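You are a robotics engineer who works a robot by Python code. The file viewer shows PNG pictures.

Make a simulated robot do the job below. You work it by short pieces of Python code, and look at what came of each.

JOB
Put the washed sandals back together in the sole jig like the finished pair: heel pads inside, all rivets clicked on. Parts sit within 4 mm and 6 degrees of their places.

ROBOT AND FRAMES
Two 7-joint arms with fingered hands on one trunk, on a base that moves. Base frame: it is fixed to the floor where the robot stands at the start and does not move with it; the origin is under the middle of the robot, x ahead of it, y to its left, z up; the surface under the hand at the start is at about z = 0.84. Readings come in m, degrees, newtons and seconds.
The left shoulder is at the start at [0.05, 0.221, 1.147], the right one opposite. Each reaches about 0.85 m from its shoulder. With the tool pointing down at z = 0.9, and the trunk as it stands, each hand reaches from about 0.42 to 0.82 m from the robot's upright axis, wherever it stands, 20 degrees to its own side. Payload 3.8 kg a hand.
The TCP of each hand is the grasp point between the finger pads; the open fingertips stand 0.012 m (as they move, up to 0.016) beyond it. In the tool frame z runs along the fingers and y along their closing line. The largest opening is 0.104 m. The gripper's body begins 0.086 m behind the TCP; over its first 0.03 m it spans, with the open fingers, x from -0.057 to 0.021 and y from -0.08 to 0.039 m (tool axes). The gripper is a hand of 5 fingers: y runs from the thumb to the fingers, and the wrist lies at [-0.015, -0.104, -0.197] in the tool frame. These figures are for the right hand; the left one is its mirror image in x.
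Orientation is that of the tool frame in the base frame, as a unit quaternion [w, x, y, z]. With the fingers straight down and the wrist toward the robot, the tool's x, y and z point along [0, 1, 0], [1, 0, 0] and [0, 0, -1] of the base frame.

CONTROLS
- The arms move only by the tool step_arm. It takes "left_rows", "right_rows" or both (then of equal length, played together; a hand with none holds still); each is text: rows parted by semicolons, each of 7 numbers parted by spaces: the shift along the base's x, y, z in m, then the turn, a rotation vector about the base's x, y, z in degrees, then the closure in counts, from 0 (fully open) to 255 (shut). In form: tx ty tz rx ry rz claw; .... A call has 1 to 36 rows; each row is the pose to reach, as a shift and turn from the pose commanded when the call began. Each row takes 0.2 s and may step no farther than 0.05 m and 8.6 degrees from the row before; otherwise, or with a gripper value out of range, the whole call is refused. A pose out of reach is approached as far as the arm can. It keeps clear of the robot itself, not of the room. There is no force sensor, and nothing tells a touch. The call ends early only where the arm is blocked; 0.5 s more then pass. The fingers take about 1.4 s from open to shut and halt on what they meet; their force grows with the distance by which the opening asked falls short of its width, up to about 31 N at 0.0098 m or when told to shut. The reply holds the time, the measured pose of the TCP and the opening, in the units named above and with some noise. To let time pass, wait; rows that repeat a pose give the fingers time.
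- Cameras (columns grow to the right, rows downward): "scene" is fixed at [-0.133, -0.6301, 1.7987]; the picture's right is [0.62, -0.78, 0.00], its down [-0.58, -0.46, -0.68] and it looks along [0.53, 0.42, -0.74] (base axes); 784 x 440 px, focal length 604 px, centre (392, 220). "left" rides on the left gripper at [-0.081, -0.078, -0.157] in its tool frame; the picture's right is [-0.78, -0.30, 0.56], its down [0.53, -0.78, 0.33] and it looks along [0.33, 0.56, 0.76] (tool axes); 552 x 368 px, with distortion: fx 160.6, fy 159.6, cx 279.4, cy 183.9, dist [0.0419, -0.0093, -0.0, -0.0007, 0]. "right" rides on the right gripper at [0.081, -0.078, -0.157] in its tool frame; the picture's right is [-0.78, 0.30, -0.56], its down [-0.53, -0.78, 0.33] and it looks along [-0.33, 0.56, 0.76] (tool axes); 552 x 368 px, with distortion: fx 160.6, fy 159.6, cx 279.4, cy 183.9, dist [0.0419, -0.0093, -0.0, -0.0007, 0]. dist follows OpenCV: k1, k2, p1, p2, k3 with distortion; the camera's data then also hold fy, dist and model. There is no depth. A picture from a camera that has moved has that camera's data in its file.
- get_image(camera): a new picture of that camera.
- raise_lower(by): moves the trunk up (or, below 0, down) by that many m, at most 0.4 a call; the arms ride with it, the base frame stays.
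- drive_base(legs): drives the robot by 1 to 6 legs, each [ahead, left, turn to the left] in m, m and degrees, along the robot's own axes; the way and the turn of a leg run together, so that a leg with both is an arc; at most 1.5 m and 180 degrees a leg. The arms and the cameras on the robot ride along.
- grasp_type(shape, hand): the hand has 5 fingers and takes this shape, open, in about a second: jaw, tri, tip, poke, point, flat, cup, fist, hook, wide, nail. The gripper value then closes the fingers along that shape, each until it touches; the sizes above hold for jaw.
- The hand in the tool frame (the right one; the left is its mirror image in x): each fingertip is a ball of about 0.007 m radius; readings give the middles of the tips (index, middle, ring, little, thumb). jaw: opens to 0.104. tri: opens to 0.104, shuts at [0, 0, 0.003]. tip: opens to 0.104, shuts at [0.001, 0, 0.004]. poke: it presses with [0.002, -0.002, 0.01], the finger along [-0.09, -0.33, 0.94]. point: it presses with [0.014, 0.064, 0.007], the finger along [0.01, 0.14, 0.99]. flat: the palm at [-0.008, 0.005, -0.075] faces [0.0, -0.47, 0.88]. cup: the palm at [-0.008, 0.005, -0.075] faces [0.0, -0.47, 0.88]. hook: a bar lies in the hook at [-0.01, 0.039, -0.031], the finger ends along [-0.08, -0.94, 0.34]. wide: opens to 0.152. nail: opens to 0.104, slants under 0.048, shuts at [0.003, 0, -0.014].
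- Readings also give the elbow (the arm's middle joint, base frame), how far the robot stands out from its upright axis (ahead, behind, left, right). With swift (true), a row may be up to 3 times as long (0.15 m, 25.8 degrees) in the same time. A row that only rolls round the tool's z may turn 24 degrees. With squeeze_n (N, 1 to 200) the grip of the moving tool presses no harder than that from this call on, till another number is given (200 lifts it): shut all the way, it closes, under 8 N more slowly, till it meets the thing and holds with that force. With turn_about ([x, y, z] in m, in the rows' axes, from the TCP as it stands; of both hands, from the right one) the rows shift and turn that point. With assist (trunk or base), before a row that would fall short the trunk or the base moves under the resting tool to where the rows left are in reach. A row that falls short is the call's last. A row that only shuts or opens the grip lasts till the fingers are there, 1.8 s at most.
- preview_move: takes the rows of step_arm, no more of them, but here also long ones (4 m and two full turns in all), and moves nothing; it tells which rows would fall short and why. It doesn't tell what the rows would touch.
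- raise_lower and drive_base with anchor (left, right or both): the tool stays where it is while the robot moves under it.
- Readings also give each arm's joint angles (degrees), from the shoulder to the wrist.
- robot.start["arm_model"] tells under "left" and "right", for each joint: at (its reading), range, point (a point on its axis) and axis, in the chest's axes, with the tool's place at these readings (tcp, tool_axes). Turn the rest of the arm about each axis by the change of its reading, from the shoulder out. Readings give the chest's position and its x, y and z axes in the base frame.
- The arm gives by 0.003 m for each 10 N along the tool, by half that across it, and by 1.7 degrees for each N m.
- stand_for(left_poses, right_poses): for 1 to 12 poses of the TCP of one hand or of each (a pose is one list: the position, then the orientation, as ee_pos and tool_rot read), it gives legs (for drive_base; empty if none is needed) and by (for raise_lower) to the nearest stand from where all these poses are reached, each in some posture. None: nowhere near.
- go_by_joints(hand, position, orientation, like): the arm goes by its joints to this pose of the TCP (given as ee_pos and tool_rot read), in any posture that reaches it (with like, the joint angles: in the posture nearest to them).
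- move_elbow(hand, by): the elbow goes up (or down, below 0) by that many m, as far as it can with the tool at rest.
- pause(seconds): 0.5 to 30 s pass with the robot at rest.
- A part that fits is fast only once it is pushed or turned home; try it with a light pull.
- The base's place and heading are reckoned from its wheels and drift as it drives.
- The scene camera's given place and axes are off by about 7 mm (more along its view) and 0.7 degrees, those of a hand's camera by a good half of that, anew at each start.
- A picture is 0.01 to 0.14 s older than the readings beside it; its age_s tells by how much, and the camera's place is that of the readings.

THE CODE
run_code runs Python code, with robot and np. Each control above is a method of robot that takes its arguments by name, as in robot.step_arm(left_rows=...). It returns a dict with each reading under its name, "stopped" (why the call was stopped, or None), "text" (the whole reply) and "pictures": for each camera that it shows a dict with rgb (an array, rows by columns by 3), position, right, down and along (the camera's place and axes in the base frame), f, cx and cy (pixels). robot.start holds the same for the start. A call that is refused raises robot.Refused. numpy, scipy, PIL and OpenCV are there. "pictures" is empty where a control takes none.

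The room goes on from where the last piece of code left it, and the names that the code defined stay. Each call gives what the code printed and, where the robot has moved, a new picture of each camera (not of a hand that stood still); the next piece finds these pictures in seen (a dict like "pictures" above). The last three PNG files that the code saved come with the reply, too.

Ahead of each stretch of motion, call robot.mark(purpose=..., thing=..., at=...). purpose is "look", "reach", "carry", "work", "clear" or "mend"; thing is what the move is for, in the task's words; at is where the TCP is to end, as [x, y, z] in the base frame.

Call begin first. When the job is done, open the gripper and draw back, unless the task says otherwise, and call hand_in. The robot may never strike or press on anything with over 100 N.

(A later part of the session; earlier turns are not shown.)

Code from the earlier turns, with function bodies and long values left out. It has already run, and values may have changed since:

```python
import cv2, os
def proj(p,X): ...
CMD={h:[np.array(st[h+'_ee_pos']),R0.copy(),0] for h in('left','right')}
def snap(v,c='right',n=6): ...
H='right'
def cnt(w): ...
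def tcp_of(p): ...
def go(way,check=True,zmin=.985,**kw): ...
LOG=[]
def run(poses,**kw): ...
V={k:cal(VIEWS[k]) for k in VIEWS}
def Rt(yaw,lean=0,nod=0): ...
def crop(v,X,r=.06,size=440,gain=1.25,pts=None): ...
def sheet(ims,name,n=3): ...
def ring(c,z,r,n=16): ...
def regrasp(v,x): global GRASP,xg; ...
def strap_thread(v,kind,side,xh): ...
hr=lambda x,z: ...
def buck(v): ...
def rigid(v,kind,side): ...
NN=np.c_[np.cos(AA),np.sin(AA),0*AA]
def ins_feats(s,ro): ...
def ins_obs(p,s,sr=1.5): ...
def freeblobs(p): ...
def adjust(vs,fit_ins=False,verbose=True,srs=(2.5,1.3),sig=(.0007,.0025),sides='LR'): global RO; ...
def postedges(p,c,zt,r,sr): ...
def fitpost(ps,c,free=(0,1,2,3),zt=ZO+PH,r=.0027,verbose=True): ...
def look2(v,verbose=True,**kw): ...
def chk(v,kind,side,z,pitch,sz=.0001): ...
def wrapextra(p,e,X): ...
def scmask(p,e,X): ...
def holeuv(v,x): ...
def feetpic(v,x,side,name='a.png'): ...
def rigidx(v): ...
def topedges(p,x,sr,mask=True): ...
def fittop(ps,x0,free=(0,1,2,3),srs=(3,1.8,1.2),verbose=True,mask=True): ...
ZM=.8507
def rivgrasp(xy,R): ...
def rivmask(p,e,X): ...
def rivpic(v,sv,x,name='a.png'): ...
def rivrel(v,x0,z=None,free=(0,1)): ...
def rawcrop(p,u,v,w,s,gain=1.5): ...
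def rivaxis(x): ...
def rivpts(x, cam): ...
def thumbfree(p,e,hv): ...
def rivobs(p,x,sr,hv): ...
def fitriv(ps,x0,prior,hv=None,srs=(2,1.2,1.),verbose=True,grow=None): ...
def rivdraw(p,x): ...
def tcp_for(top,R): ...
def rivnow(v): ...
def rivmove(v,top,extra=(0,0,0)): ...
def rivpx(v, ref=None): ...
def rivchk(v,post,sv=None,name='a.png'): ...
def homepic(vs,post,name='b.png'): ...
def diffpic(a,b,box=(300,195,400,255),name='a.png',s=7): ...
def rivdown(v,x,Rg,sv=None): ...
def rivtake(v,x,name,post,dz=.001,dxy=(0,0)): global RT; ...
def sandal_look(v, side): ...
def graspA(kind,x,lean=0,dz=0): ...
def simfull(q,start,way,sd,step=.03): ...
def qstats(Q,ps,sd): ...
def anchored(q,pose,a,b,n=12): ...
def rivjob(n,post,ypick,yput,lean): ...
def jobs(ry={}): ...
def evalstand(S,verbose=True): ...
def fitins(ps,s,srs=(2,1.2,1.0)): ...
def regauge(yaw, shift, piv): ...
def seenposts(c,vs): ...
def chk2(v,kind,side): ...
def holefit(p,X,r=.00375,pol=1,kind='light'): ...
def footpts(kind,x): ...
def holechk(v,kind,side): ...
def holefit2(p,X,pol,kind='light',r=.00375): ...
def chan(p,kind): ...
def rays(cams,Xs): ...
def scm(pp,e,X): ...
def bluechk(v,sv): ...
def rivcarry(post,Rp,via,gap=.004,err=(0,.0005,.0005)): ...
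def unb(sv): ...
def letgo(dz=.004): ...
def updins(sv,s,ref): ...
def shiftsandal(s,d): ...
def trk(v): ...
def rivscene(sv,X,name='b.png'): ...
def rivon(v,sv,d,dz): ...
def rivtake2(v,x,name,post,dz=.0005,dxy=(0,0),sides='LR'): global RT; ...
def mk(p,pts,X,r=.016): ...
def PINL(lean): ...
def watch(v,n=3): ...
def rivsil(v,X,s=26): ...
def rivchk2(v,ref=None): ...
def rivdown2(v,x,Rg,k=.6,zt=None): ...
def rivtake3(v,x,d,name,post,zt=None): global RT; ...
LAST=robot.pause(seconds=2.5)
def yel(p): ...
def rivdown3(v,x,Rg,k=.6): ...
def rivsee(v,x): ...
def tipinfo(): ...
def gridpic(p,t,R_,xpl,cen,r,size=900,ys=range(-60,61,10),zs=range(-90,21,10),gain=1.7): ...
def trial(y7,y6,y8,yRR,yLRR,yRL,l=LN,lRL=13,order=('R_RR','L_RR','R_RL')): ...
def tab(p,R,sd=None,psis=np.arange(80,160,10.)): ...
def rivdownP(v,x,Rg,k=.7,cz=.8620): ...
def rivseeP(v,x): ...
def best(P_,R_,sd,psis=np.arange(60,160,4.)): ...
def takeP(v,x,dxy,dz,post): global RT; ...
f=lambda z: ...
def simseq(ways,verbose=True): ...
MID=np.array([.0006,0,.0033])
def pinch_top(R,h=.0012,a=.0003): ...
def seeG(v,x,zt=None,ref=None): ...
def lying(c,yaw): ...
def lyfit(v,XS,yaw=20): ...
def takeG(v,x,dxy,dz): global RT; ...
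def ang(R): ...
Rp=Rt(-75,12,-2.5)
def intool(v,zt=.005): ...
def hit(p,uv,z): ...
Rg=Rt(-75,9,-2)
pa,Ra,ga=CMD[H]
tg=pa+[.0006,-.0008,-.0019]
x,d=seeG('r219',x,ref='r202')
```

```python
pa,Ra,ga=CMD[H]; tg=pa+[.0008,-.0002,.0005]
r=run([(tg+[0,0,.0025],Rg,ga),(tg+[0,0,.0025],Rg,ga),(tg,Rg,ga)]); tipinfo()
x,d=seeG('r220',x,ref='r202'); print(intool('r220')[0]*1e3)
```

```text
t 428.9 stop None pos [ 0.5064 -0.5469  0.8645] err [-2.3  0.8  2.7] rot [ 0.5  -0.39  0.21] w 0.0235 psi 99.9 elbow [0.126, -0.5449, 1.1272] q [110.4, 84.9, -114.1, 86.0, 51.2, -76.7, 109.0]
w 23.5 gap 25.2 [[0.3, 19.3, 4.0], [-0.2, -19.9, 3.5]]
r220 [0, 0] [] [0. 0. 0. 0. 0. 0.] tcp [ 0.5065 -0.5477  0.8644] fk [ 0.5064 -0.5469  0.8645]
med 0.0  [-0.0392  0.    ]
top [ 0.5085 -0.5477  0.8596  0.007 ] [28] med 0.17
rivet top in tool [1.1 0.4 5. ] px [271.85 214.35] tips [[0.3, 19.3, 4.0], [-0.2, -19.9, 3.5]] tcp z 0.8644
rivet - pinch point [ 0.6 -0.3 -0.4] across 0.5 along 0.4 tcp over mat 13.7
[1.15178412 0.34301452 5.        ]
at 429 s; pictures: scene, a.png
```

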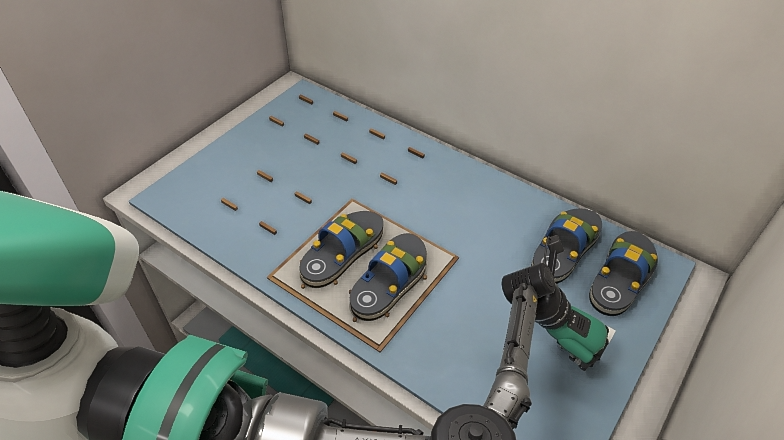

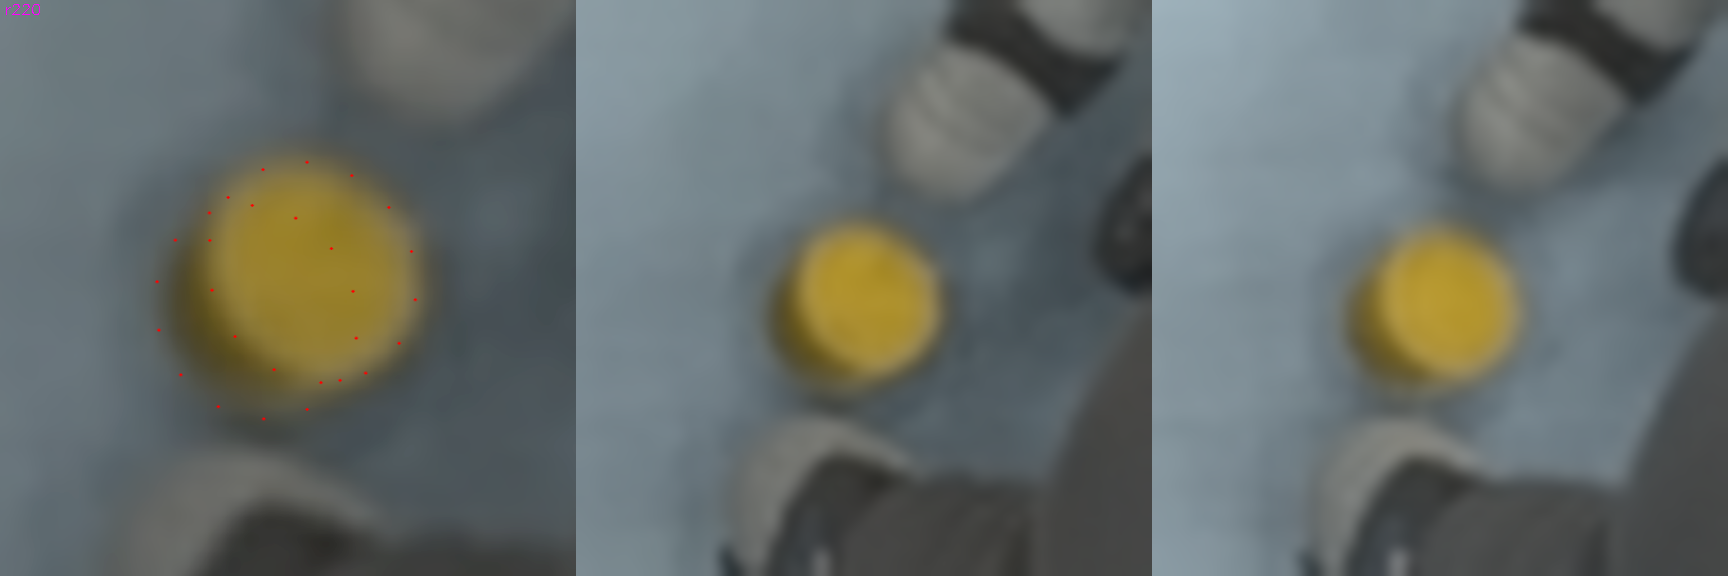

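```python
x=takeG('r221',x,np.array([0,0]),0)
ims=[]
for k in ['r203u','r214u','r221','r221u']:
    a,u,xx=intool(k); print(k,(a*1e3).round(2),u.round(2)); ims.append(rawcrop(V[k],272,214,20,12,1.4))
sheet(ims,'a.png',4)
```

```text
t 430.2 stop None pos [ 0.5076 -0.5473  0.8656] err [-1.1  0.4  3.8] rot [ 0.61 -0.37  0.22] w 0.0069 psi 99.9 elbow [0.126, -0.5449, 1.1272] q [110.4, 84.8, -114.1, 86.0, 51.3, -76.6, 109.1]
w 6.9 gap 10.3 [[1.3, 11.5, 4.3], [-0.8, -12.7, 3.3]]
r221 [0, 0] [] [0. 0. 0. 0. 0. 0.] tcp [ 0.5069 -0.5471  0.8644] fk [ 0.5076 -0.5473  0.8656]
med 0.0  [-0.0392  0.    ]
top [ 0.5082 -0.546   0.8596  0.007 ] [18] med 0.13
rivet top in tool [ 0.8 -0.9  5. ] px [271.78 215.5 ] tips [[1.3, 11.5, 4.3], [-0.8, -12.7, 3.3]] tcp z 0.8644
t 431.1 stop None pos [ 0.5072 -0.5477  0.8702] err [-1.5  0.   1.4] rot [ 0.24 -0.19  0.2 ] w 0.0063 psi 99.1 elbow [0.124, -0.5421, 1.1277] q [110.8, 85.1, -113.5, 86.3, 51.1, -77.6, 108.5]
w 6.3 gap 7.3 [[1.4, 9.7, 3.8], [0.3, -11.6, 3.1]]
r221u [0, 0] [] [0. 0. 0. 0. 0. 0.] tcp [ 0.5061 -0.5484  0.8713] fk [ 0.5072 -0.5477  0.8702]
med 0.0  [-0.0392  0.    ]
top [ 0.5072 -0.5464  0.8665  0.007 ] [16] med 0.22
rivet top in tool [ 0.8 -1.8  5. ] px [271.52 216.2 ] tips [[1.4, 9.7, 3.8], [0.3, -11.6, 3.1]] tcp z 0.8713
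[271.1  214.55  83.65] [270.74 214.76  74.97]
r203u [ 0.95 -1.76  5.  ] [271.39 216.12]
r214u [-0.15 -1.42  5.  ] [272.27 216.31]
r221 [ 0.75 -0.88  5.  ] [271.78 215.5 ]
r221u [ 0.77 -1.77  5.  ] [271.52 216.2 ]
at 431 s; pictures: scene, right, a.png
```

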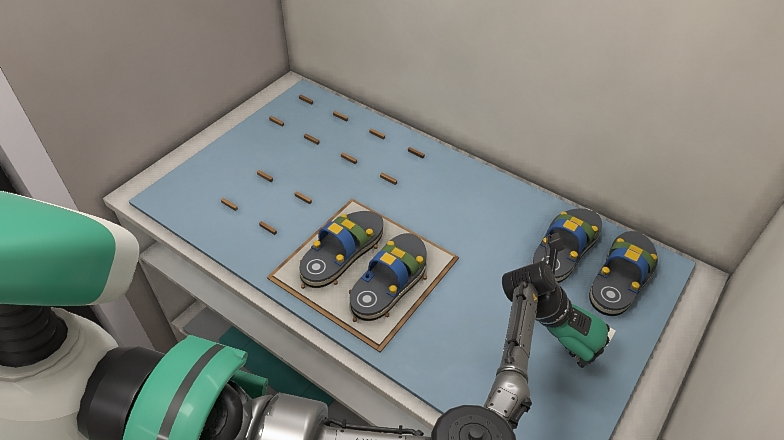

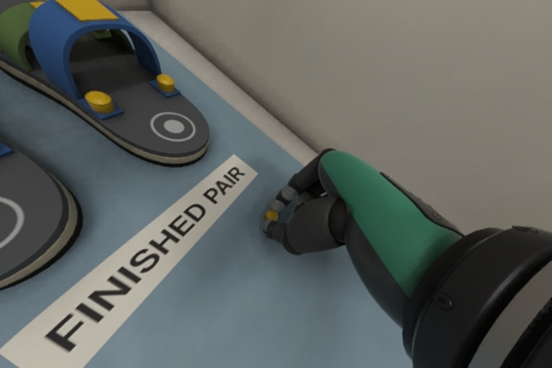

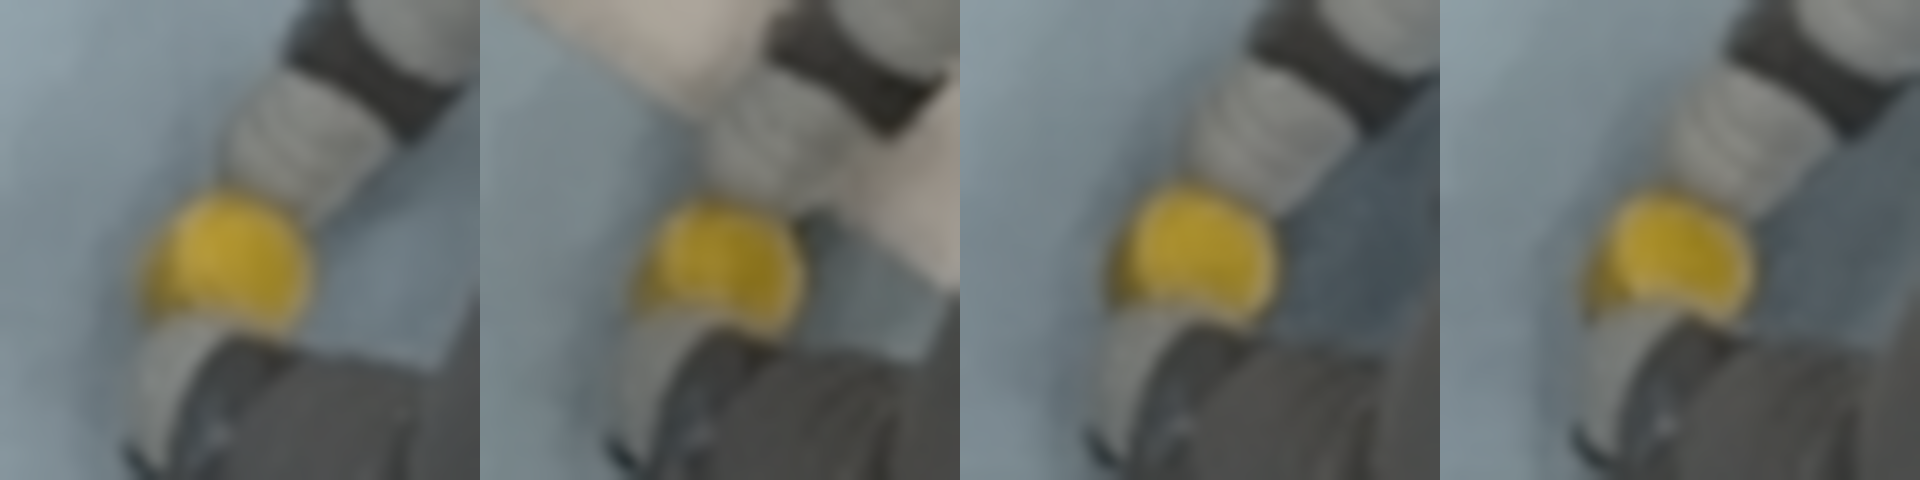

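```python
def tmatch(k,ref,box,sr=4):
    s=8
    def up(v,b): 
        f=V[v]['f32'].mean(2); M=np.array([[s,0,-b[0]*s],[0,s,-b[1]*s]],float)
        return cv2.warpAffine(np.log(f+8).astype(np.float32),M,((b[2]-b[0])*s,(b[3]-b[1])*s),flags=cv2.INTER_CUBIC)
    T=up(ref,box); I=up(k,(box[0]-sr,box[1]-sr,box[2]+sr,box[3]+sr)); m=cv2.matchTemplate(I,T,cv2.TM_CCOEFF_NORMED); j,i=np.unravel_index(m.argmax(),m.shape)
    return np.array([i/s-sr,j/s-sr]),m.max()
ks=['r115u','r129u','r135a','r136','r149u','r151','r167','r167u','r168','r178','r178u','r190','r191','r192','r198','r199','r203','r203u','r204','r205','r206','r214','r214u','r221','r221u']
for k in ks:
    a,ca=tmatch(k,'r203u',(277,197,285,207)); b,cb=tmatch(k,'r203u',(266,222,276,231))
    print(k,'index',a.round(2),round(ca,2),'thumb',b.round(2),round(cb,2),'gap change mm',round(((a-b)@np.array([.36,-.93]))/.71,2),'lat',round(((a-b)@np.array([.93,.36])),2))
sheet([rawcrop(V[k],272,214,20,8,1.4) for k in ['r115u','r167u','r168','r191','r199','r203','r203u','r204','r214','r214u','r221','r221u']],'a.png',6)
```

```text
r115u index [-0.12 -1.  ] 0.99 thumb [ 0.62 -1.38] 0.99 gap change mm -0.87 lat -0.56
r129u index [ 0.38 -3.62] 0.94 thumb [ 0.25 -0.75] 0.93 gap change mm 3.83 lat -0.92
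r135a index [ 0.5  -1.12] 0.95 thumb [ 0.75 -1.25] 0.95 gap change mm -0.29 lat -0.19
r136 index [-0.12 -1.62] 0.95 thumb [ 0.38 -1.5 ] 0.96 gap change mm -0.09 lat -0.51
r149u index [ 0.62 -3.  ] 0.97 thumb [ 0.12 -0.25] 0.92 gap change mm 3.86 lat -0.52
r151 index [ 0.12 -2.5 ] 0.96 thumb [ 0.25 -0.62] 0.95 gap change mm 2.39 lat -0.79
r167 index [ 1.88 -3.12] 0.99 thumb [0.  0.5] 0.98 gap change mm 5.7 lat 0.44
r167u index [ 0.88 -2.88] 0.99 thumb [0.38 0.  ] 0.98 gap change mm 4.02 lat -0.57
r168 index [ 0.12 -2.5 ] 0.97 thumb [ 0.62 -0.25] 0.92 gap change mm 2.69 lat -1.27
r178 index [ 1.25 -2.88] 0.98 thumb [-0.38  0.5 ] 0.98 gap change mm 5.24 lat 0.3
r178u index [ 0.62 -3.  ] 0.98 thumb [-0.25  0.38] 0.97 gap change mm 4.86 lat -0.4
r190 index [ 0.25 -1.75] 0.99 thumb [ 0.   -0.75] 0.97 gap change mm 1.44 lat -0.13
r191 index [ 0.12 -2.  ] 0.98 thumb [ 0.25 -1.25] 0.96 gap change mm 0.92 lat -0.39
r192 index [ 0.12 -2.12] 0.9 thumb [ 0.   -1.12] 0.87 gap change mm 1.37 lat -0.24
r198 index [ 0.25 -0.12] 0.99 thumb [-0.38  0.38] 0.95 gap change mm 0.97 lat 0.4
r199 index [-0.62 -0.12] 0.98 thumb [ 0.12 -0.5 ] 0.97 gap change mm -0.87 lat -0.56
r203 index [ 0.   -0.12] 1.0 thumb [ 0.12 -0.12] 0.99 gap change mm -0.06 lat -0.12
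r203u index [0. 0.] 1.0 thumb [0. 0.] 1.0 gap change mm 0.0 lat 0.0
r204 index [-0.5  -0.12] 1.0 thumb [ 0.25 -0.25] 0.98 gap change mm -0.54 lat -0.65
r205 index [-0.25 -1.  ] 0.97 thumb [-0.62  0.  ] 0.91 gap change mm 1.5 lat -0.01
r206 index [-0.25 -1.12] 0.97 thumb [-0.62  0.12] 0.92 gap change mm 1.83 lat -0.1
r214 index [-0.12  0.  ] 1.0 thumb [-0.12  0.12] 0.99 gap change mm 0.16 lat -0.04
r214u index [-0.25 -0.5 ] 0.99 thumb [ 0.25 -0.38] 0.99 gap change mm -0.09 lat -0.51
r221 index [ 0.12 -0.88] 1.0 thumb [ 0.12 -1.  ] 0.99 gap change mm -0.16 lat 0.04
r221u index [ 0.   -0.38] 1.0 thumb [ 0.62 -1.25] 0.99 gap change mm -1.46 lat -0.27
at 431 s; pictures: a.png
```

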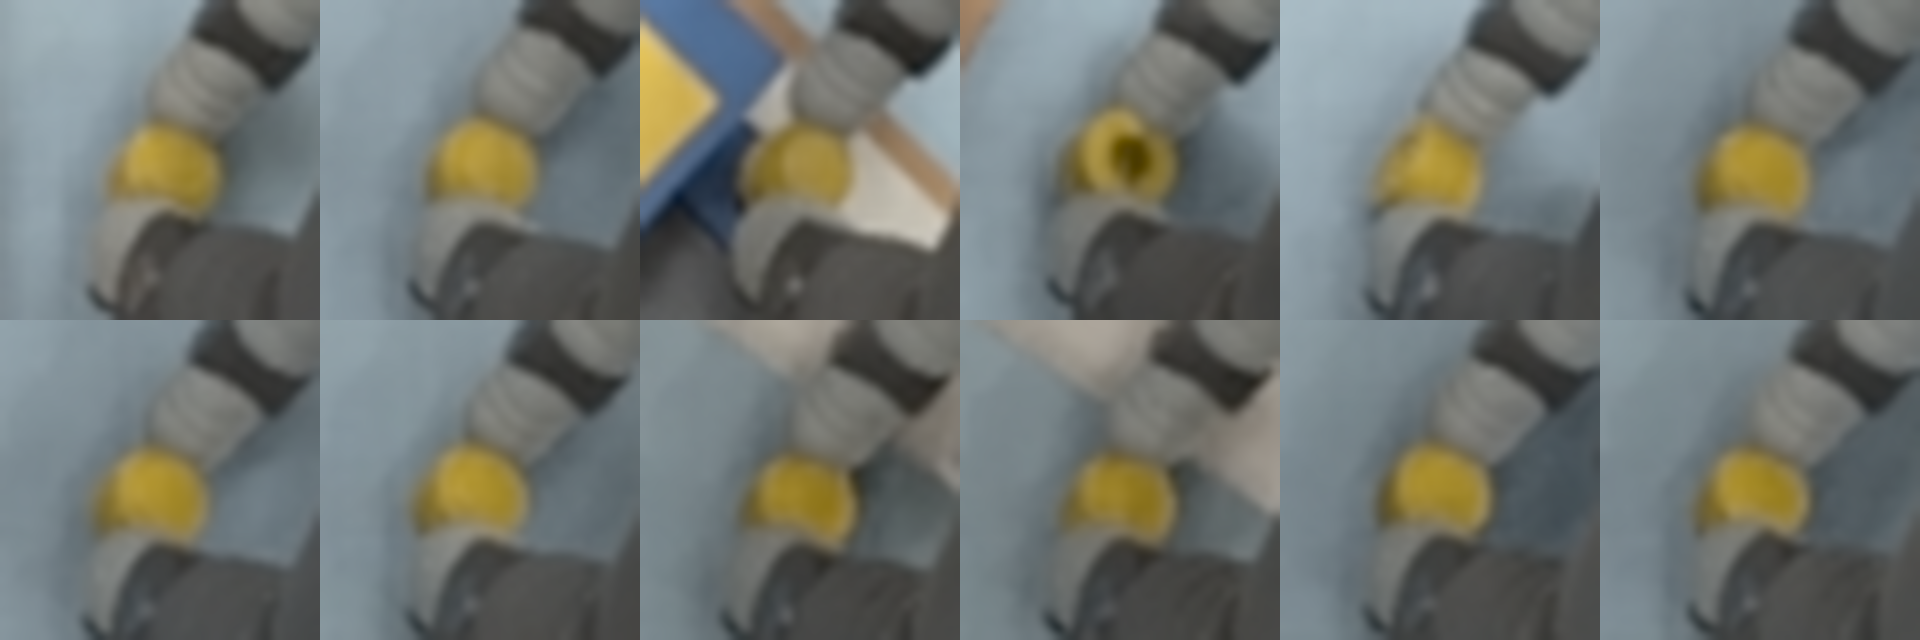

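```python
for i in list(range(229,240))+list(range(len(LOG)-12,len(LOG))):
    ps,r=LOG[i]; T=np.array(r['right_fingertips'])*1e3
    print(i,r['t'],ps[-1][0].round(4),round(ps[-1][2]),r['right_grip_width'],T[[0,4]].round(1).tolist())
snap('r222',n=24); trk('r222')
def hc(k,w=11,s=22):
    f=V[k]['f32'][215-w:215+w,271-w:271+w]; f=f/np.percentile(f[...,0],98)
    a=cv2.resize(f.astype(np.float32),None,fx=s,fy=s,interpolation=cv2.INTER_LANCZOS4); a=np.clip((a-.35)/.7,0,1)*255
    a=a.astype(np.uint8).copy(); cv2.putText(a,k,(4,16),0,.6,(255,0,255),1); return a
sheet([hc(k) for k in ['r220','r221','r222','r115u','r203','r203u','r204','r214u']],'a.png',4)
```

```text
229 399.1 [ 0.3329 -0.5289  0.8622] 194 0.0244 [[0.6, 20.0, 4.0], [0.1, -19.7, 3.1]]
230 399.4 [ 0.333  -0.5292  0.8614] 194 0.0246 [[0.6, 20.0, 4.0], [0.1, -19.7, 3.1]]
231 400.9 [ 0.333  -0.5292  0.8614] 255 0.008 [[0.9, 11.3, 3.3], [-1.0, -13.5, 2.4]]
232 401.8 [ 0.333  -0.5292  0.8684] 255 0.008 [[1.6, 9.6, 4.1], [-0.6, -14.6, 3.3]]
233 404.0 [ 0.358 -0.335  0.871] 255 0.0065 [[1.0, 11.5, 4.5], [0.3, -14.0, 3.4]]
234 406.8 [ 0.3767 -0.1045  0.9115] 255 0.0099 [[1.3, 11.5, 4.2], [0.3, -14.0, 3.4]]
235 407.5 [ 0.3765 -0.1046  0.9045] 255 0.0099 [[1.3, 11.5, 4.2], [0.3, -14.0, 3.4]]
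236 408.3 [ 0.3774 -0.1046  0.9005] 255 0.01 [[1.6, 9.7, 3.3], [0.3, -14.0, 3.4]]
237 409.1 [ 0.3771 -0.1046  0.897 ] 255 0.007 [[1.6, 9.7, 3.3], [-1.3, -13.1, 3.0]]
238 409.8 [ 0.3771 -0.1046  0.8943] 255 0.0068 [[1.3, 8.6, 4.1], [-1.1, -14.4, 4.0]]
239 410.6 [ 0.3771 -0.1046  0.9048] 255 0.0064 [[0.9, 10.1, 4.4], [0.5, -14.3, 3.2]]
242 417.1 [ 0.5698 -0.6362  0.8799] 196 0.0238 [[-0.1, 20.1, 4.9], [-0.2, -19.4, 3.1]]
243 417.9 [ 0.573  -0.6383  0.8622] 196 0.0241 [[-0.1, 20.1, 4.9], [-0.2, -19.4, 3.1]]
244 418.4 [ 0.5728 -0.6381  0.8614] 196 0.0221 [[-0.1, 20.1, 4.9], [0.3, -18.5, 2.5]]
245 419.7 [ 0.5728 -0.6381  0.8614] 255 0.0092 [[0.3, 10.6, 3.8], [-0.1, -14.3, 3.4]]
246 420.6 [ 0.5728 -0.6381  0.8684] 255 0.0076 [[1.6, 11.3, 3.8], [-0.1, -14.3, 3.4]]
247 423.9 [ 0.358 -0.335  0.872] 255 0.0004 [[1.8, 4.5, 3.4], [-0.1, -7.5, 4.0]]
248 426.5 [ 0.507  -0.5483  0.8804] 196 0.0246 [[0.3, 19.3, 4.0], [0.0, -19.4, 2.5]]
249 427.4 [ 0.5073 -0.5467  0.8632] 196 0.0247 [[0.3, 19.3, 4.0], [0.4, -19.0, 3.0]]
250 428.1 [ 0.5079 -0.5475  0.8613] 196 0.023 [[0.3, 19.3, 4.0], [-0.2, -19.9, 3.5]]
251 428.9 [ 0.5087 -0.5477  0.8618] 196 0.0235 [[0.3, 19.3, 4.0], [-0.2, -19.9, 3.5]]
252 430.2 [ 0.5087 -0.5477  0.8618] 255 0.0069 [[1.3, 11.5, 4.3], [-0.8, -12.7, 3.3]]
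253 431.1 [ 0.5087 -0.5477  0.8688] 255 0.0063 [[1.4, 9.7, 3.8], [0.3, -11.6, 3.1]]
r222 [0, 0] [] [0. 0. 0. 0. 0. 0.] tcp [ 0.5061 -0.5484  0.8713] fk [ 0.5072 -0.5477  0.8702]
med 0.0  [-0.0392  0.    ]
at 431 s; pictures: a.png
```

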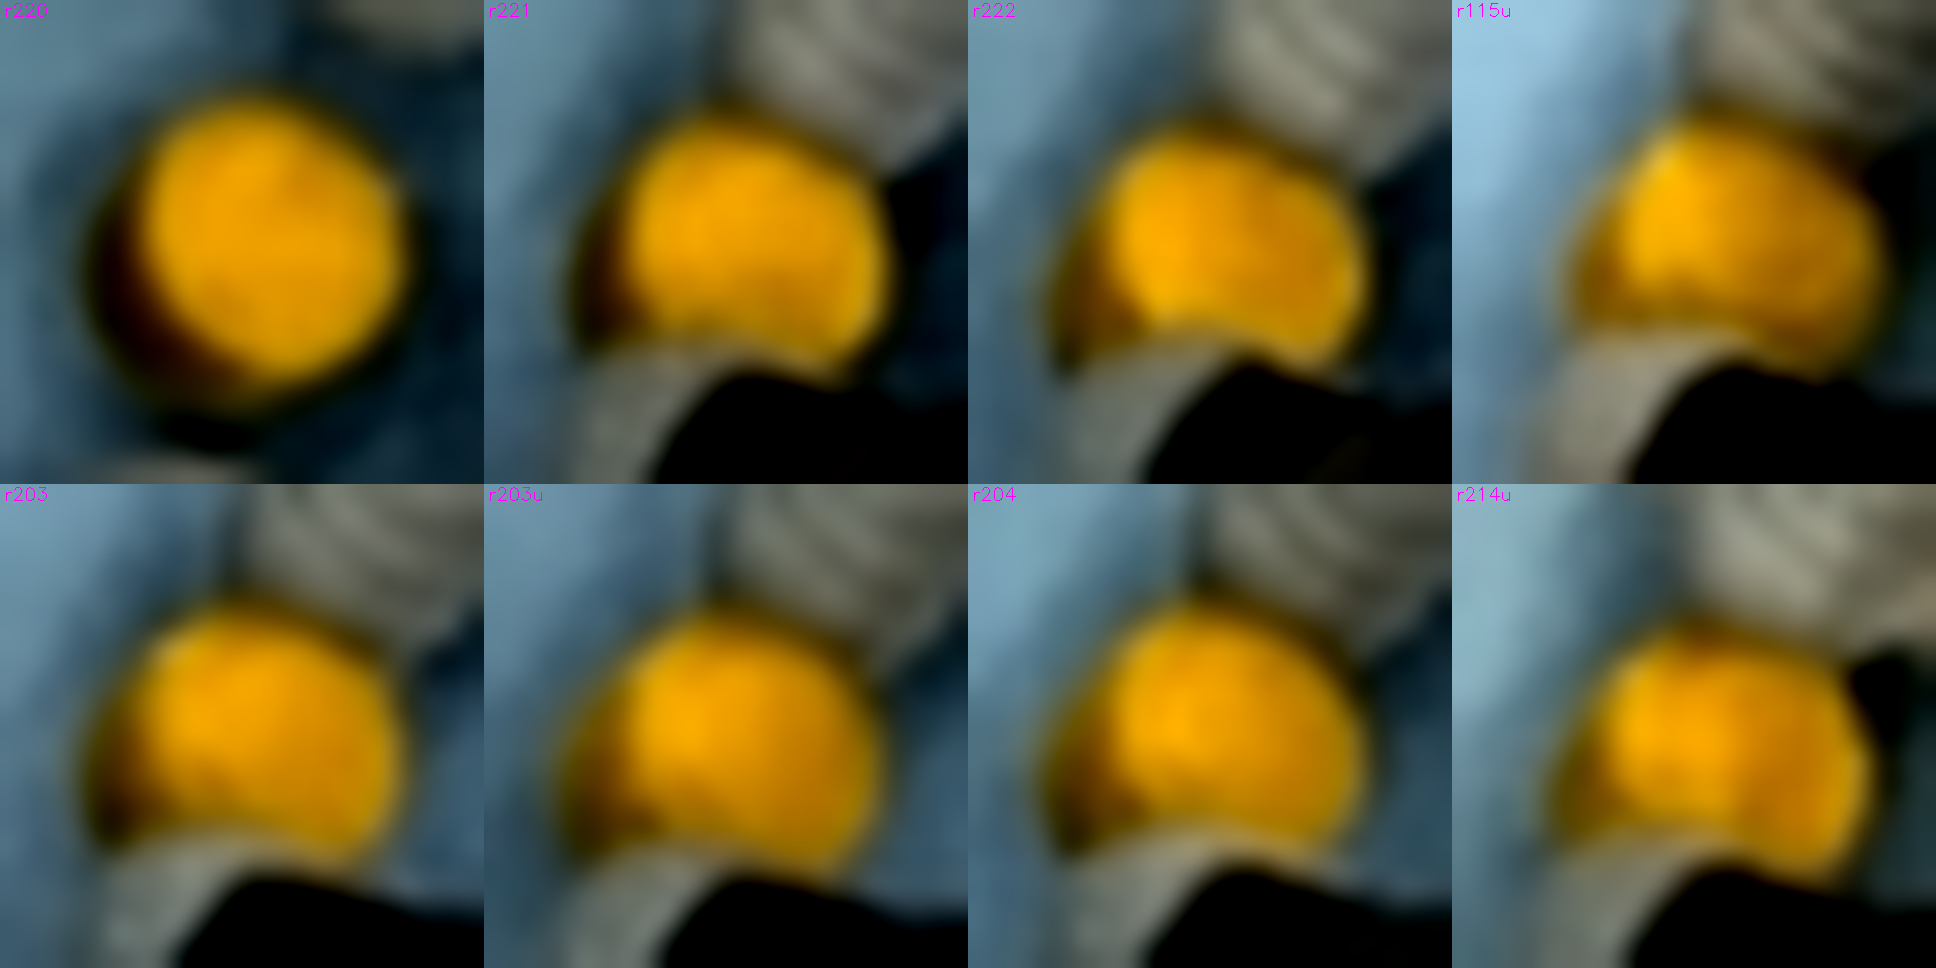

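```python
pa,Ra,_=CMD[H]; Rg2=Rt(-75,9,.5)
tg=np.array([pa[0],pa[1],.8603])
r=run([(tg+[0,0,.004],Rt(-75,9,-.5),255),(tg,Rg2,255),(tg,Rg2,255)]); tipinfo()
snap('r223',n=12); trk('r223'); print(rivpx('r223'))
for k in ['r223']:
    a,ca=tmatch(k,'r203u',(277,197,285,207)); b,cb=tmatch(k,'r203u',(266,222,276,231)); print(k,a,b,'gap',round(((a-b)@np.array([.36,-.93]))/.71,2),intool(k)[:2])
sheet([hc(k) for k in ['r221','r222','r223','r203']],'a.png',4)
```

```text
t 432.2 stop None pos [ 0.5076 -0.5489  0.8694] err [-1.1 -1.2  9.1] rot [-0.22 -0.7   0.23] w 0.0053 psi 99.2 elbow [0.1249, -0.545, 1.125] q [110.5, 84.8, -113.1, 84.6, 53.4, -76.3, 107.2]
w 5.3 gap 3.8 [[2.4, 7.7, 3.2], [-0.8, -9.8, 3.3]]
r223 [0, 0] [] [0. 0. 0. 0. 0. 0.] tcp [ 0.5077 -0.5496  0.8689] fk [ 0.5076 -0.5489  0.8694]
med 0.0  [-0.0392  0.    ]
[268.22 213.72  18.91]
r223 [-0.625  1.   ] [ 1.375 -4.   ] gap -7.56 (array([ 0.0014084 , -0.00132585,  0.005     ]), array([271.18550055, 215.57884773]))
at 432 s; pictures: scene, a.png
```

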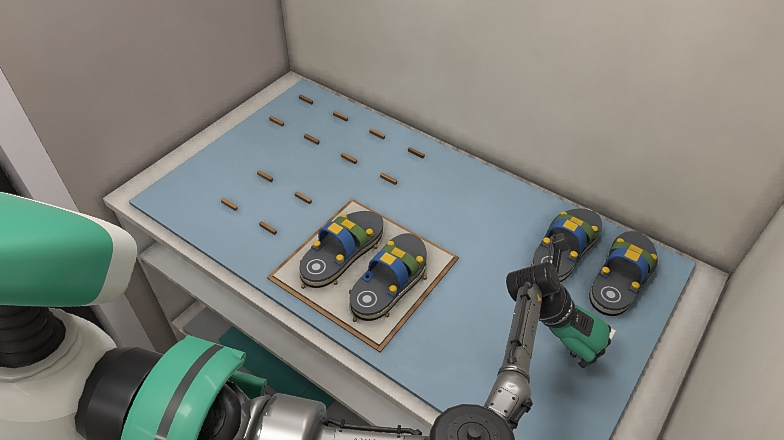

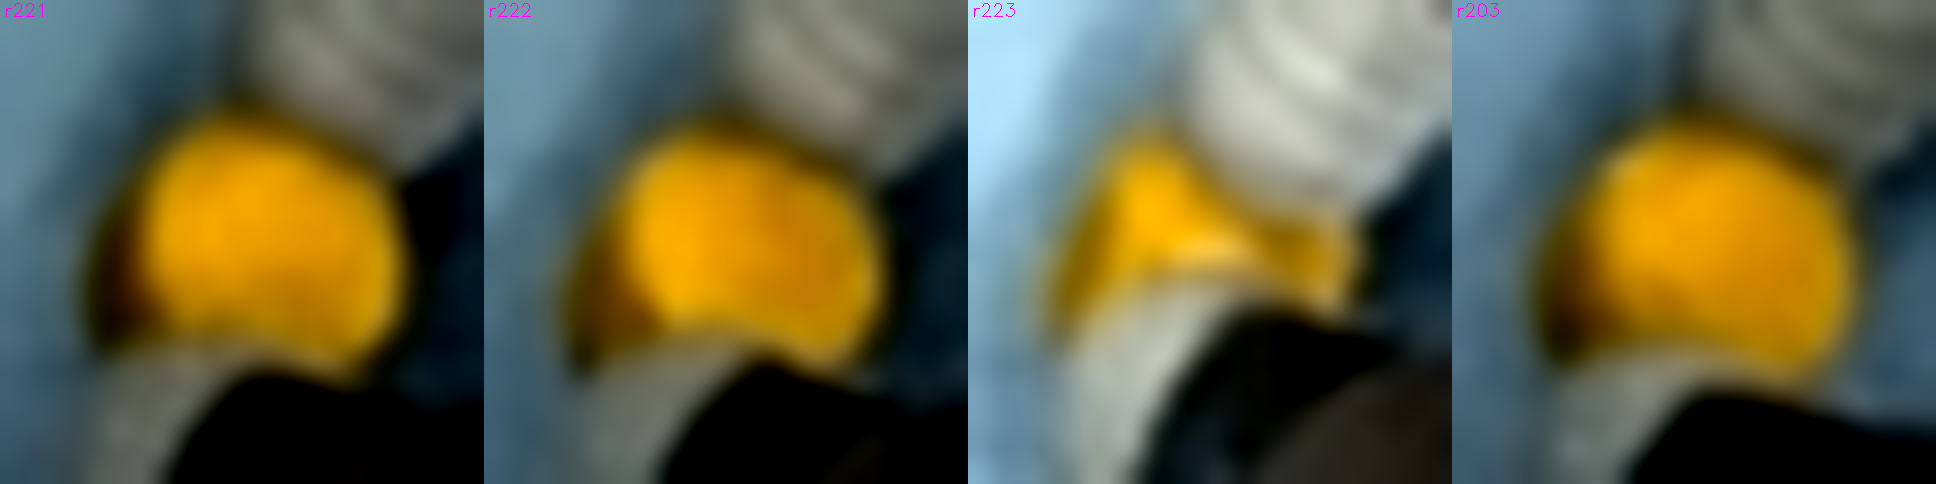

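```python
pa,Ra,_=CMD[H]
robot.mark(purpose='mend',thing='rivet',at=[.509,-.548,.878])
r=run([(np.r_[pa[:2],.869],Ra,255),(np.r_[pa[:2],.875],Ra,255),(np.r_[pa[:2],.878],Ra,cnt(.024))],squeeze_n=4); tipinfo()
x,d=seeG('r224',x)
from collections import Counter
print(Counter(r_['right_shape'] for _,r_ in LOG))
print([(i,r_['t'],r_['right_grip_width']) for i,(_,r_) in enumerate(LOG) if r_['right_shape']=='nail'])
```

```text
t 433.3 stop None pos [ 0.5069 -0.5484  0.8791] err [-1.8 -0.7  1.1] rot [0.25 0.05 0.28] w 0.0158 psi 97.6 elbow [0.1233, -0.5442, 1.1276] q [111.2, 85.5, -111.7, 85.4, 53.8, -78.1, 105.7]
w 15.8 gap 16.5 [[0.3, 14.3, 3.8], [0.6, -16.2, 2.3]]
r224 [0, 0] [] [0. 0. 0. 0. 0. 0.] tcp [ 0.5064 -0.5473  0.8787] fk [ 0.5069 -0.5484  0.8791]
med 0.0  [-0.0392  0.    ]
top [ 0.5054 -0.5424  0.8596  0.007 ] [13] med 0.12
rivet top in tool [-2.7 -4.8 19. ] px [266.79 222.06] tips [[0.3, 14.3, 3.8], [0.6, -16.2, 2.3]] tcp z 0.8787
rivet - pinch point [ -2.4   4.6 -14.8] across -1.1 along -4.9 tcp over mat 28.0
Counter({'tip': 167, 'tri': 89})
[]
at 433 s; pictures: scene, right, a.png
```

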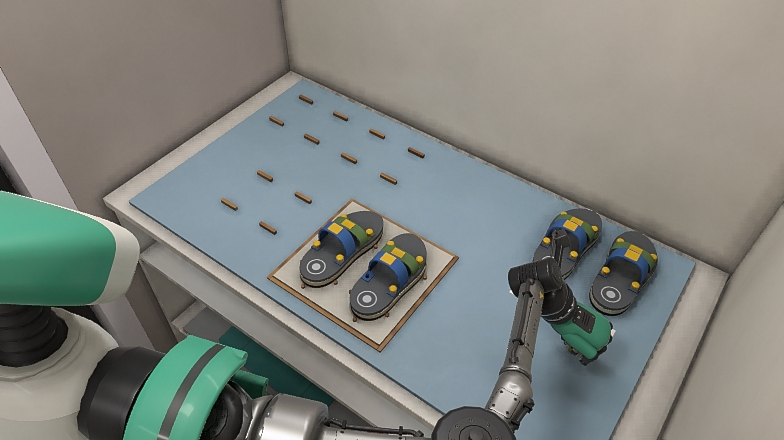

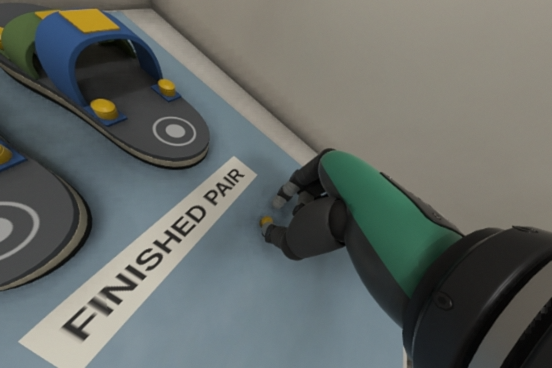

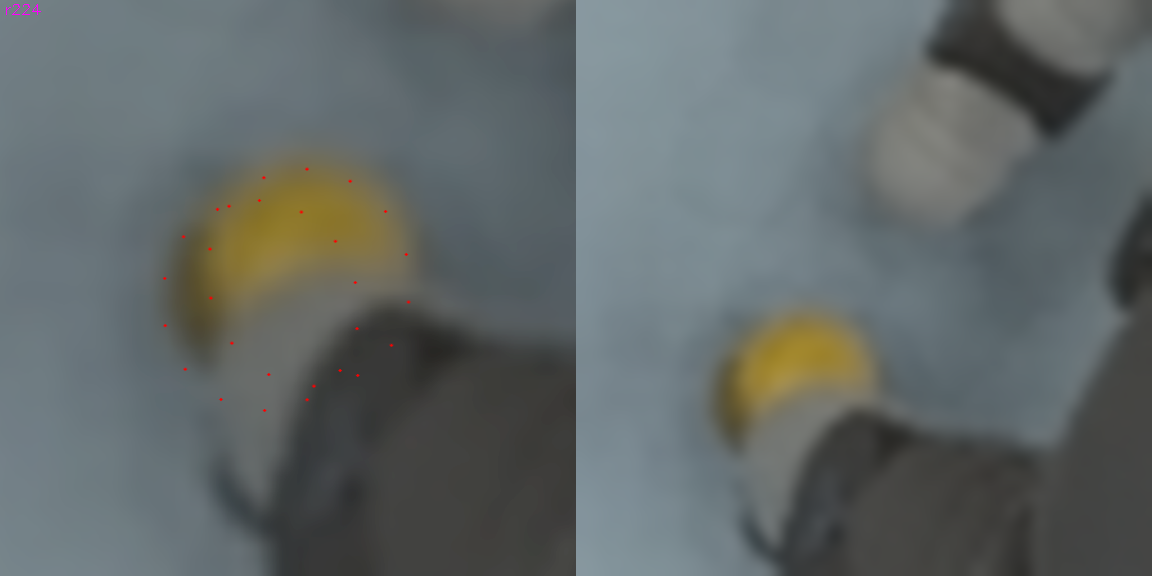

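```python
import inspect
r=robot.grasp_type(shape='nail',hand='right'); LAST.update({k:v for k,v in r.items()}) if isinstance(LAST,dict) else None
print(r['text'][:900]); print(np.array(r['right_fingertips'])*1e3)
CMD[H][2]=0
pa,Ra,_=CMD[H]; Rg=Rt(-75,8,0)
tg=np.array([pa[0]-.0035,pa[1]+.004,.878])
r=run([(pa+(tg-pa)*k/6,Rg,cnt(.104-(.104-.024)*min(1,k/6))) for k in range(1,7)]+[(tg,Rg,cnt(.024))],squeeze_n=5); tipinfo()
print(np.array(r['right_fingertips'])*1e3)
snap('r225',n=12); p=trk('r225')
sheet([rawcrop(p,275,210,48,7,1.4),rawcrop(V['r217'],275,210,48,7,1.4)],'a.png',2)
```

```text
t: 434.3
left_ee_pos: [-0.2497, 0.1509, 0.6511]
left_tool_rot: [-0.337, 0.085, 0.893, -0.286]
left_grip_width: 0.1037
left_shape: jaw
left_fingertips: [[-0.0062, 0.0583, 0.0026], [0.0114, 0.0592, 0.0031], [0.028, 0.0605, 0.0006], [0.0427, 0.0564, -0.0189], [0.0002, -0.0594, 0.0014]]
left_joint angles: [-50.6, -2.3, 4.4, 134.3, -18.6, -101.1, 42.6]
left_elbow: [-0.4026, 0.0237, 0.9549]
right_ee_pos: [0.5068, -0.5486, 0.8791]
right_tool_rot: [-0.017, 0.988, 0.132, 0.077]
right_grip_width: 0.1036
right_shape: nail
right_fingertips: [[-0.0005, 0.058, 0.0029], [-0.0086, -0.0038, -0.048], [-0.0248, -0.0071, -0.0555], [-0.0375, -0.0082, -0.0612], [-0.0002, -0.0582, 0.001]]
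right_joint angles: [111.2, 85.5, -111.7, 85.3, 53.8, -78.1, 105.7]
right_elbow: [0.1233, -0.5442, 1.1276]
trunk travel left (down, up): [-0.208, 0.249]
robot x, y, heading: [-0.1566, -0.1108, 21.1]
stands out: [0.484, 0.363,
[[ -0.5  58.    2.9]
 [ -8.6  -3.8 -48. ]
 [-24.8  -7.1 -55.5]
 [-37.5  -8.2 -61.2]
 [ -0.2 -58.2   1. ]]
t 438.3 stop None pos [ 0.506  -0.545   0.8784] err [ 0.8 -1.3  0.4] rot [ 0.23 -0.18  0.22] w 0.0239 psi 97.6 elbow [0.1243, -0.547, 1.1285] q [111.0, 85.1, -111.5, 85.9, 53.6, -79.4, 105.9]
w 23.9 gap 24.8 [[3.0, 18.8, -12.9], [2.6, -19.9, -15.3]]
[[  3.   18.8 -12.9]
 [ -8.6  -3.8 -48. ]
 [-24.8  -7.1 -55.5]
 [-35.8  -8.1 -62.1]
 [  2.6 -19.9 -15.3]]
r225 [0, 0] [] [0. 0. 0. 0. 0. 0.] tcp [ 0.5042 -0.543   0.8781] fk [ 0.506  -0.545   0.8784]
med 0.0  [-0.0392  0.    ]
at 438 s; pictures: scene, right, a.png
```

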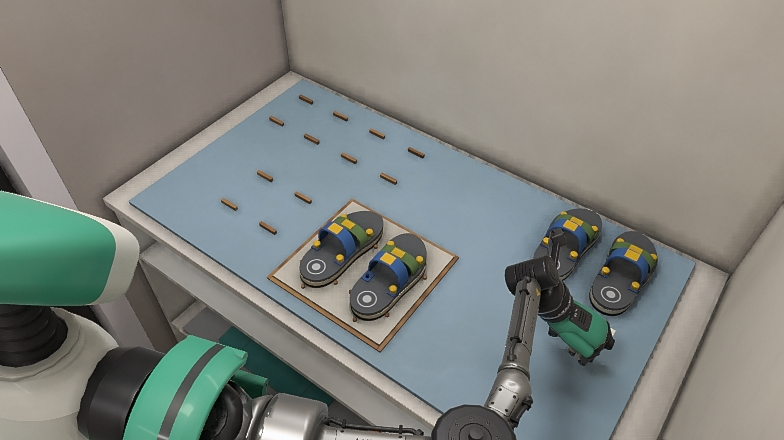

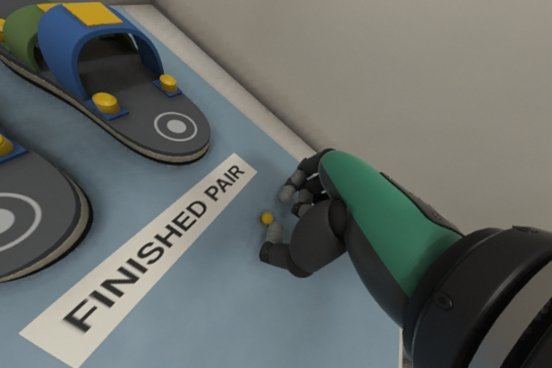

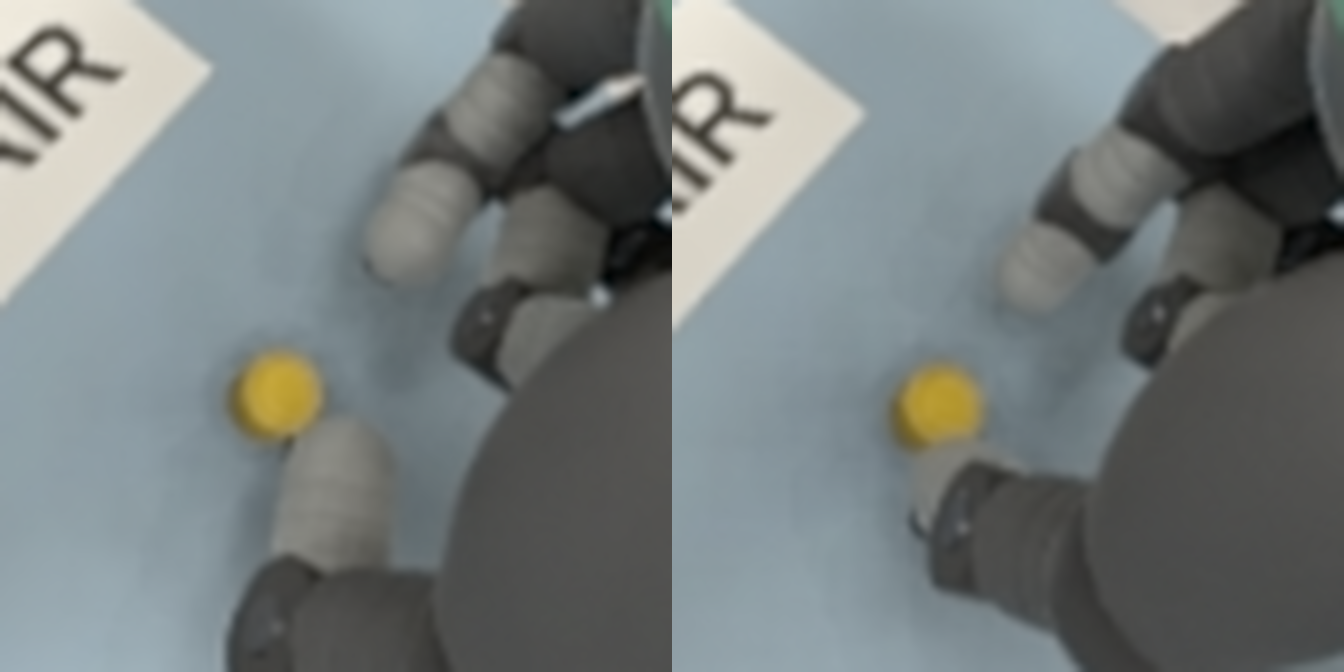

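```python
MID_TIP=MID.copy(); MID=np.array([.0028,-.0004,-.0141])
def pinch_top(R,h=-.0012,a=0):
    dn=R.T@np.array([0,0,-1.]); return MID+h*dn
x=rivrel('r225',x); t,Rr=tcp_of(V['r225'])
Rg=Rt(-75,7,-1)
want=x[:3]-Rg@pinch_top(Rg); print(want, t, CMD[H][0])
pa,Ra,ga=CMD[H]; tg=pa+(want-t); tg[2]=.8505
r=run([(tg+[0,0,.018],Rg,ga),(tg+[0,0,.008],Rg,ga),(tg+[0,0,.002],Rg,ga),(tg,Rg,ga)]); tipinfo()
def seeN(v,x,ref=None):
    snap(v,n=12); p=trk(v); x=rivrel(v,x); t,Rr=tcp_of(p); d=x[:3]-t-Rr@pinch_top(Rr); side=Rr[:,0]*[1,1,0]; side/=np.linalg.norm(side)
    print('rivet - pinch point',(d*1e3).round(1),'across',round(d@side*1e3,1),'along',round(d@Rr[:,1]*1e3,1),'tcp over mat',round((t[2]-ZM)*1e3,1))
    U=np.vstack([proj(p,np.vstack([x[:3]+NN*.007,x[:3]-[0,0,.009]+NN*.007]))[::2],proj(p,t+p['tips'][[0,4]]@Rr.T)])
    sheet([crop(p,x[:3]-[0,0,.004],r=.028,size=640,gain=1.4,pts=U),rawcrop(p,281,213,32,10,1.3)]+([rawcrop(V[ref],281,213,32,10,1.3)] if ref else []),'a.png',3 if ref else 2); return x,d
x,d=seeN('r226',x)
```

```text
top [ 0.5057 -0.5418  0.8596  0.007 ] [21] med 0.08
rivet top in tool [-0.9 -0.7 18.6] px [266.9  218.07] tips [[3.0, 18.8, -12.9], [2.6, -19.9, -15.3]] tcp z 0.8781
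[ 0.50484413 -0.54270494  0.84407303] [ 0.50419841 -0.54300119  0.87811575] [ 0.50521452 -0.54371848  0.878     ]
t 439.4 stop None pos [ 0.5049 -0.5449  0.8517] err [-1.  -1.5  1.2] rot [0.29 0.11 0.05] w 0.0243 psi 101.4 elbow [0.1319, -0.5381, 1.1269] q [107.4, 82.9, -112.9, 83.8, 53.2, -76.7, 108.3]
w 24.3 gap 25.7 [[3.0, 19.8, -14.8], [2.6, -19.9, -15.3]]
r226 [0, 0] [] [0. 0. 0. 0. 0. 0.] tcp [ 0.506  -0.5457  0.8508] fk [ 0.5049 -0.5449  0.8517]
med 0.0  [-0.0392  0.    ]
top [ 0.5065 -0.544   0.8596  0.007 ] [25] med 0.18
rivet top in tool [ 2.1 -1.4 -8.6] px [277.44 212.99] tips [[3.0, 19.8, -14.8], [2.6, -19.9, -15.3]] tcp z 0.8508
rivet - pinch point [-0.3  0.9 -6.8] across -0.0 along -1.0 tcp over mat 0.1
at 439 s; pictures: scene, right, a.png
```

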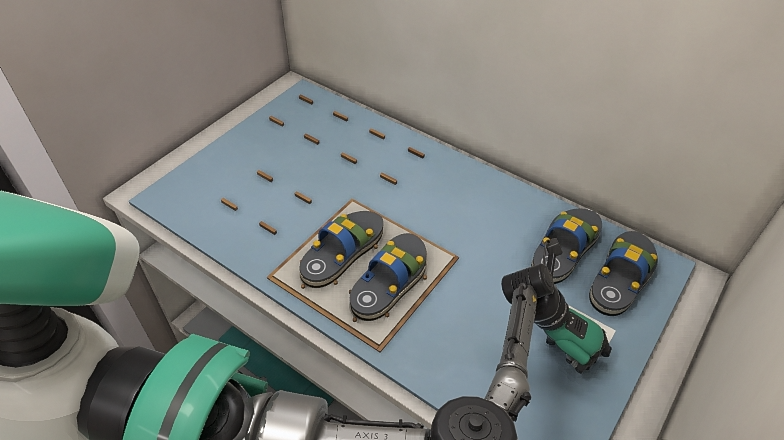

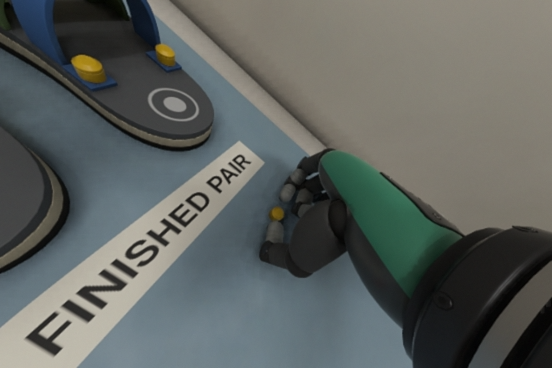

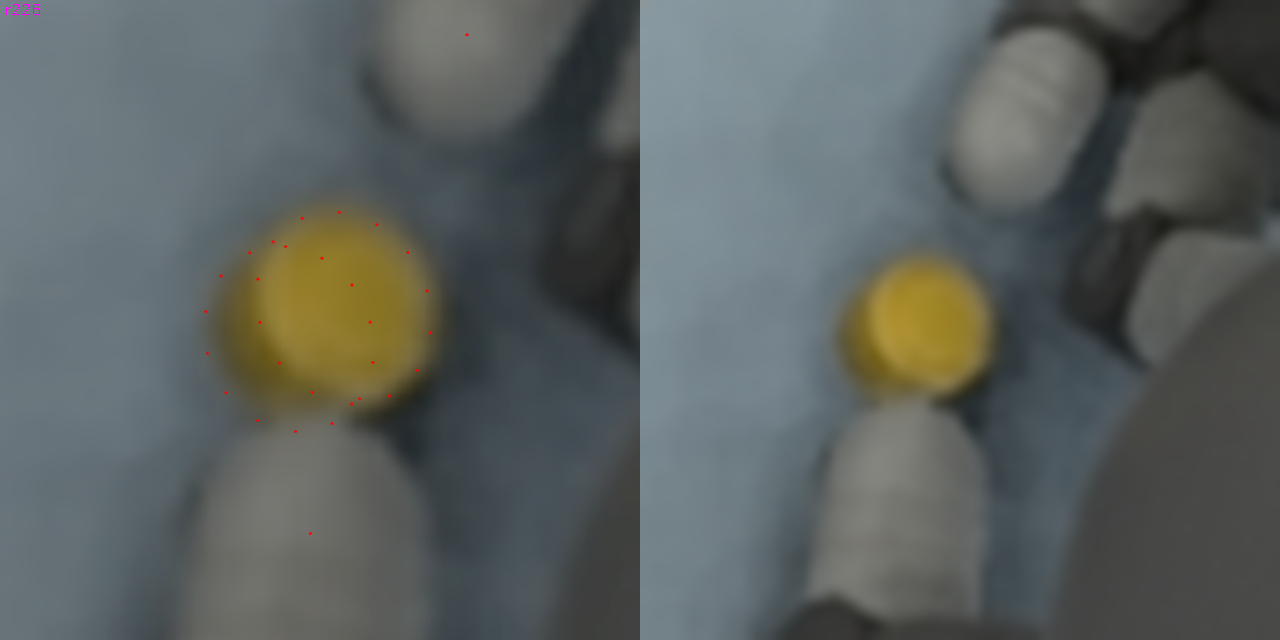

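```python
pa,Ra,ga=CMD[H]; tg=np.array([pa[0]-.0002,pa[1]+.001,.8430])
r=run([(tg+[0,0,.003],Rg,ga),(tg,Rg,ga)]); tipinfo()
x,d=seeN('r227',x,ref='r226')
```

```text
t 440.1 stop None pos [ 0.5051 -0.5412  0.8452] err [-0.6  1.2  2.2] rot [ 0.31 -0.12  0.16] w 0.0243 psi 102.0 elbow [0.1324, -0.5414, 1.1251] q [106.7, 82.8, -113.1, 84.0, 53.0, -76.2, 109.2]
w 24.3 gap 25.7 [[3.0, 19.8, -14.8], [2.6, -19.9, -15.3]]
r227 [0, 0] [] [0. 0. 0. 0. 0. 0.] tcp [ 0.5044 -0.5437  0.8448] fk [ 0.5051 -0.5412  0.8452]
med 0.0  [-0.0392  0.    ]
top [ 0.506  -0.5434  0.8596  0.007 ] [28] med 0.22
rivet top in tool [  3.5   0.3 -14.4] px [280.04 209.79] tips [[3.0, 19.8, -14.8], [2.6, -19.9, -15.3]] tcp z 0.8448
rivet - pinch point [ 0.8 -0.5 -0.8] across 0.6 along 0.7 tcp over mat -5.9
at 440 s; pictures: scene, right, a.png
```

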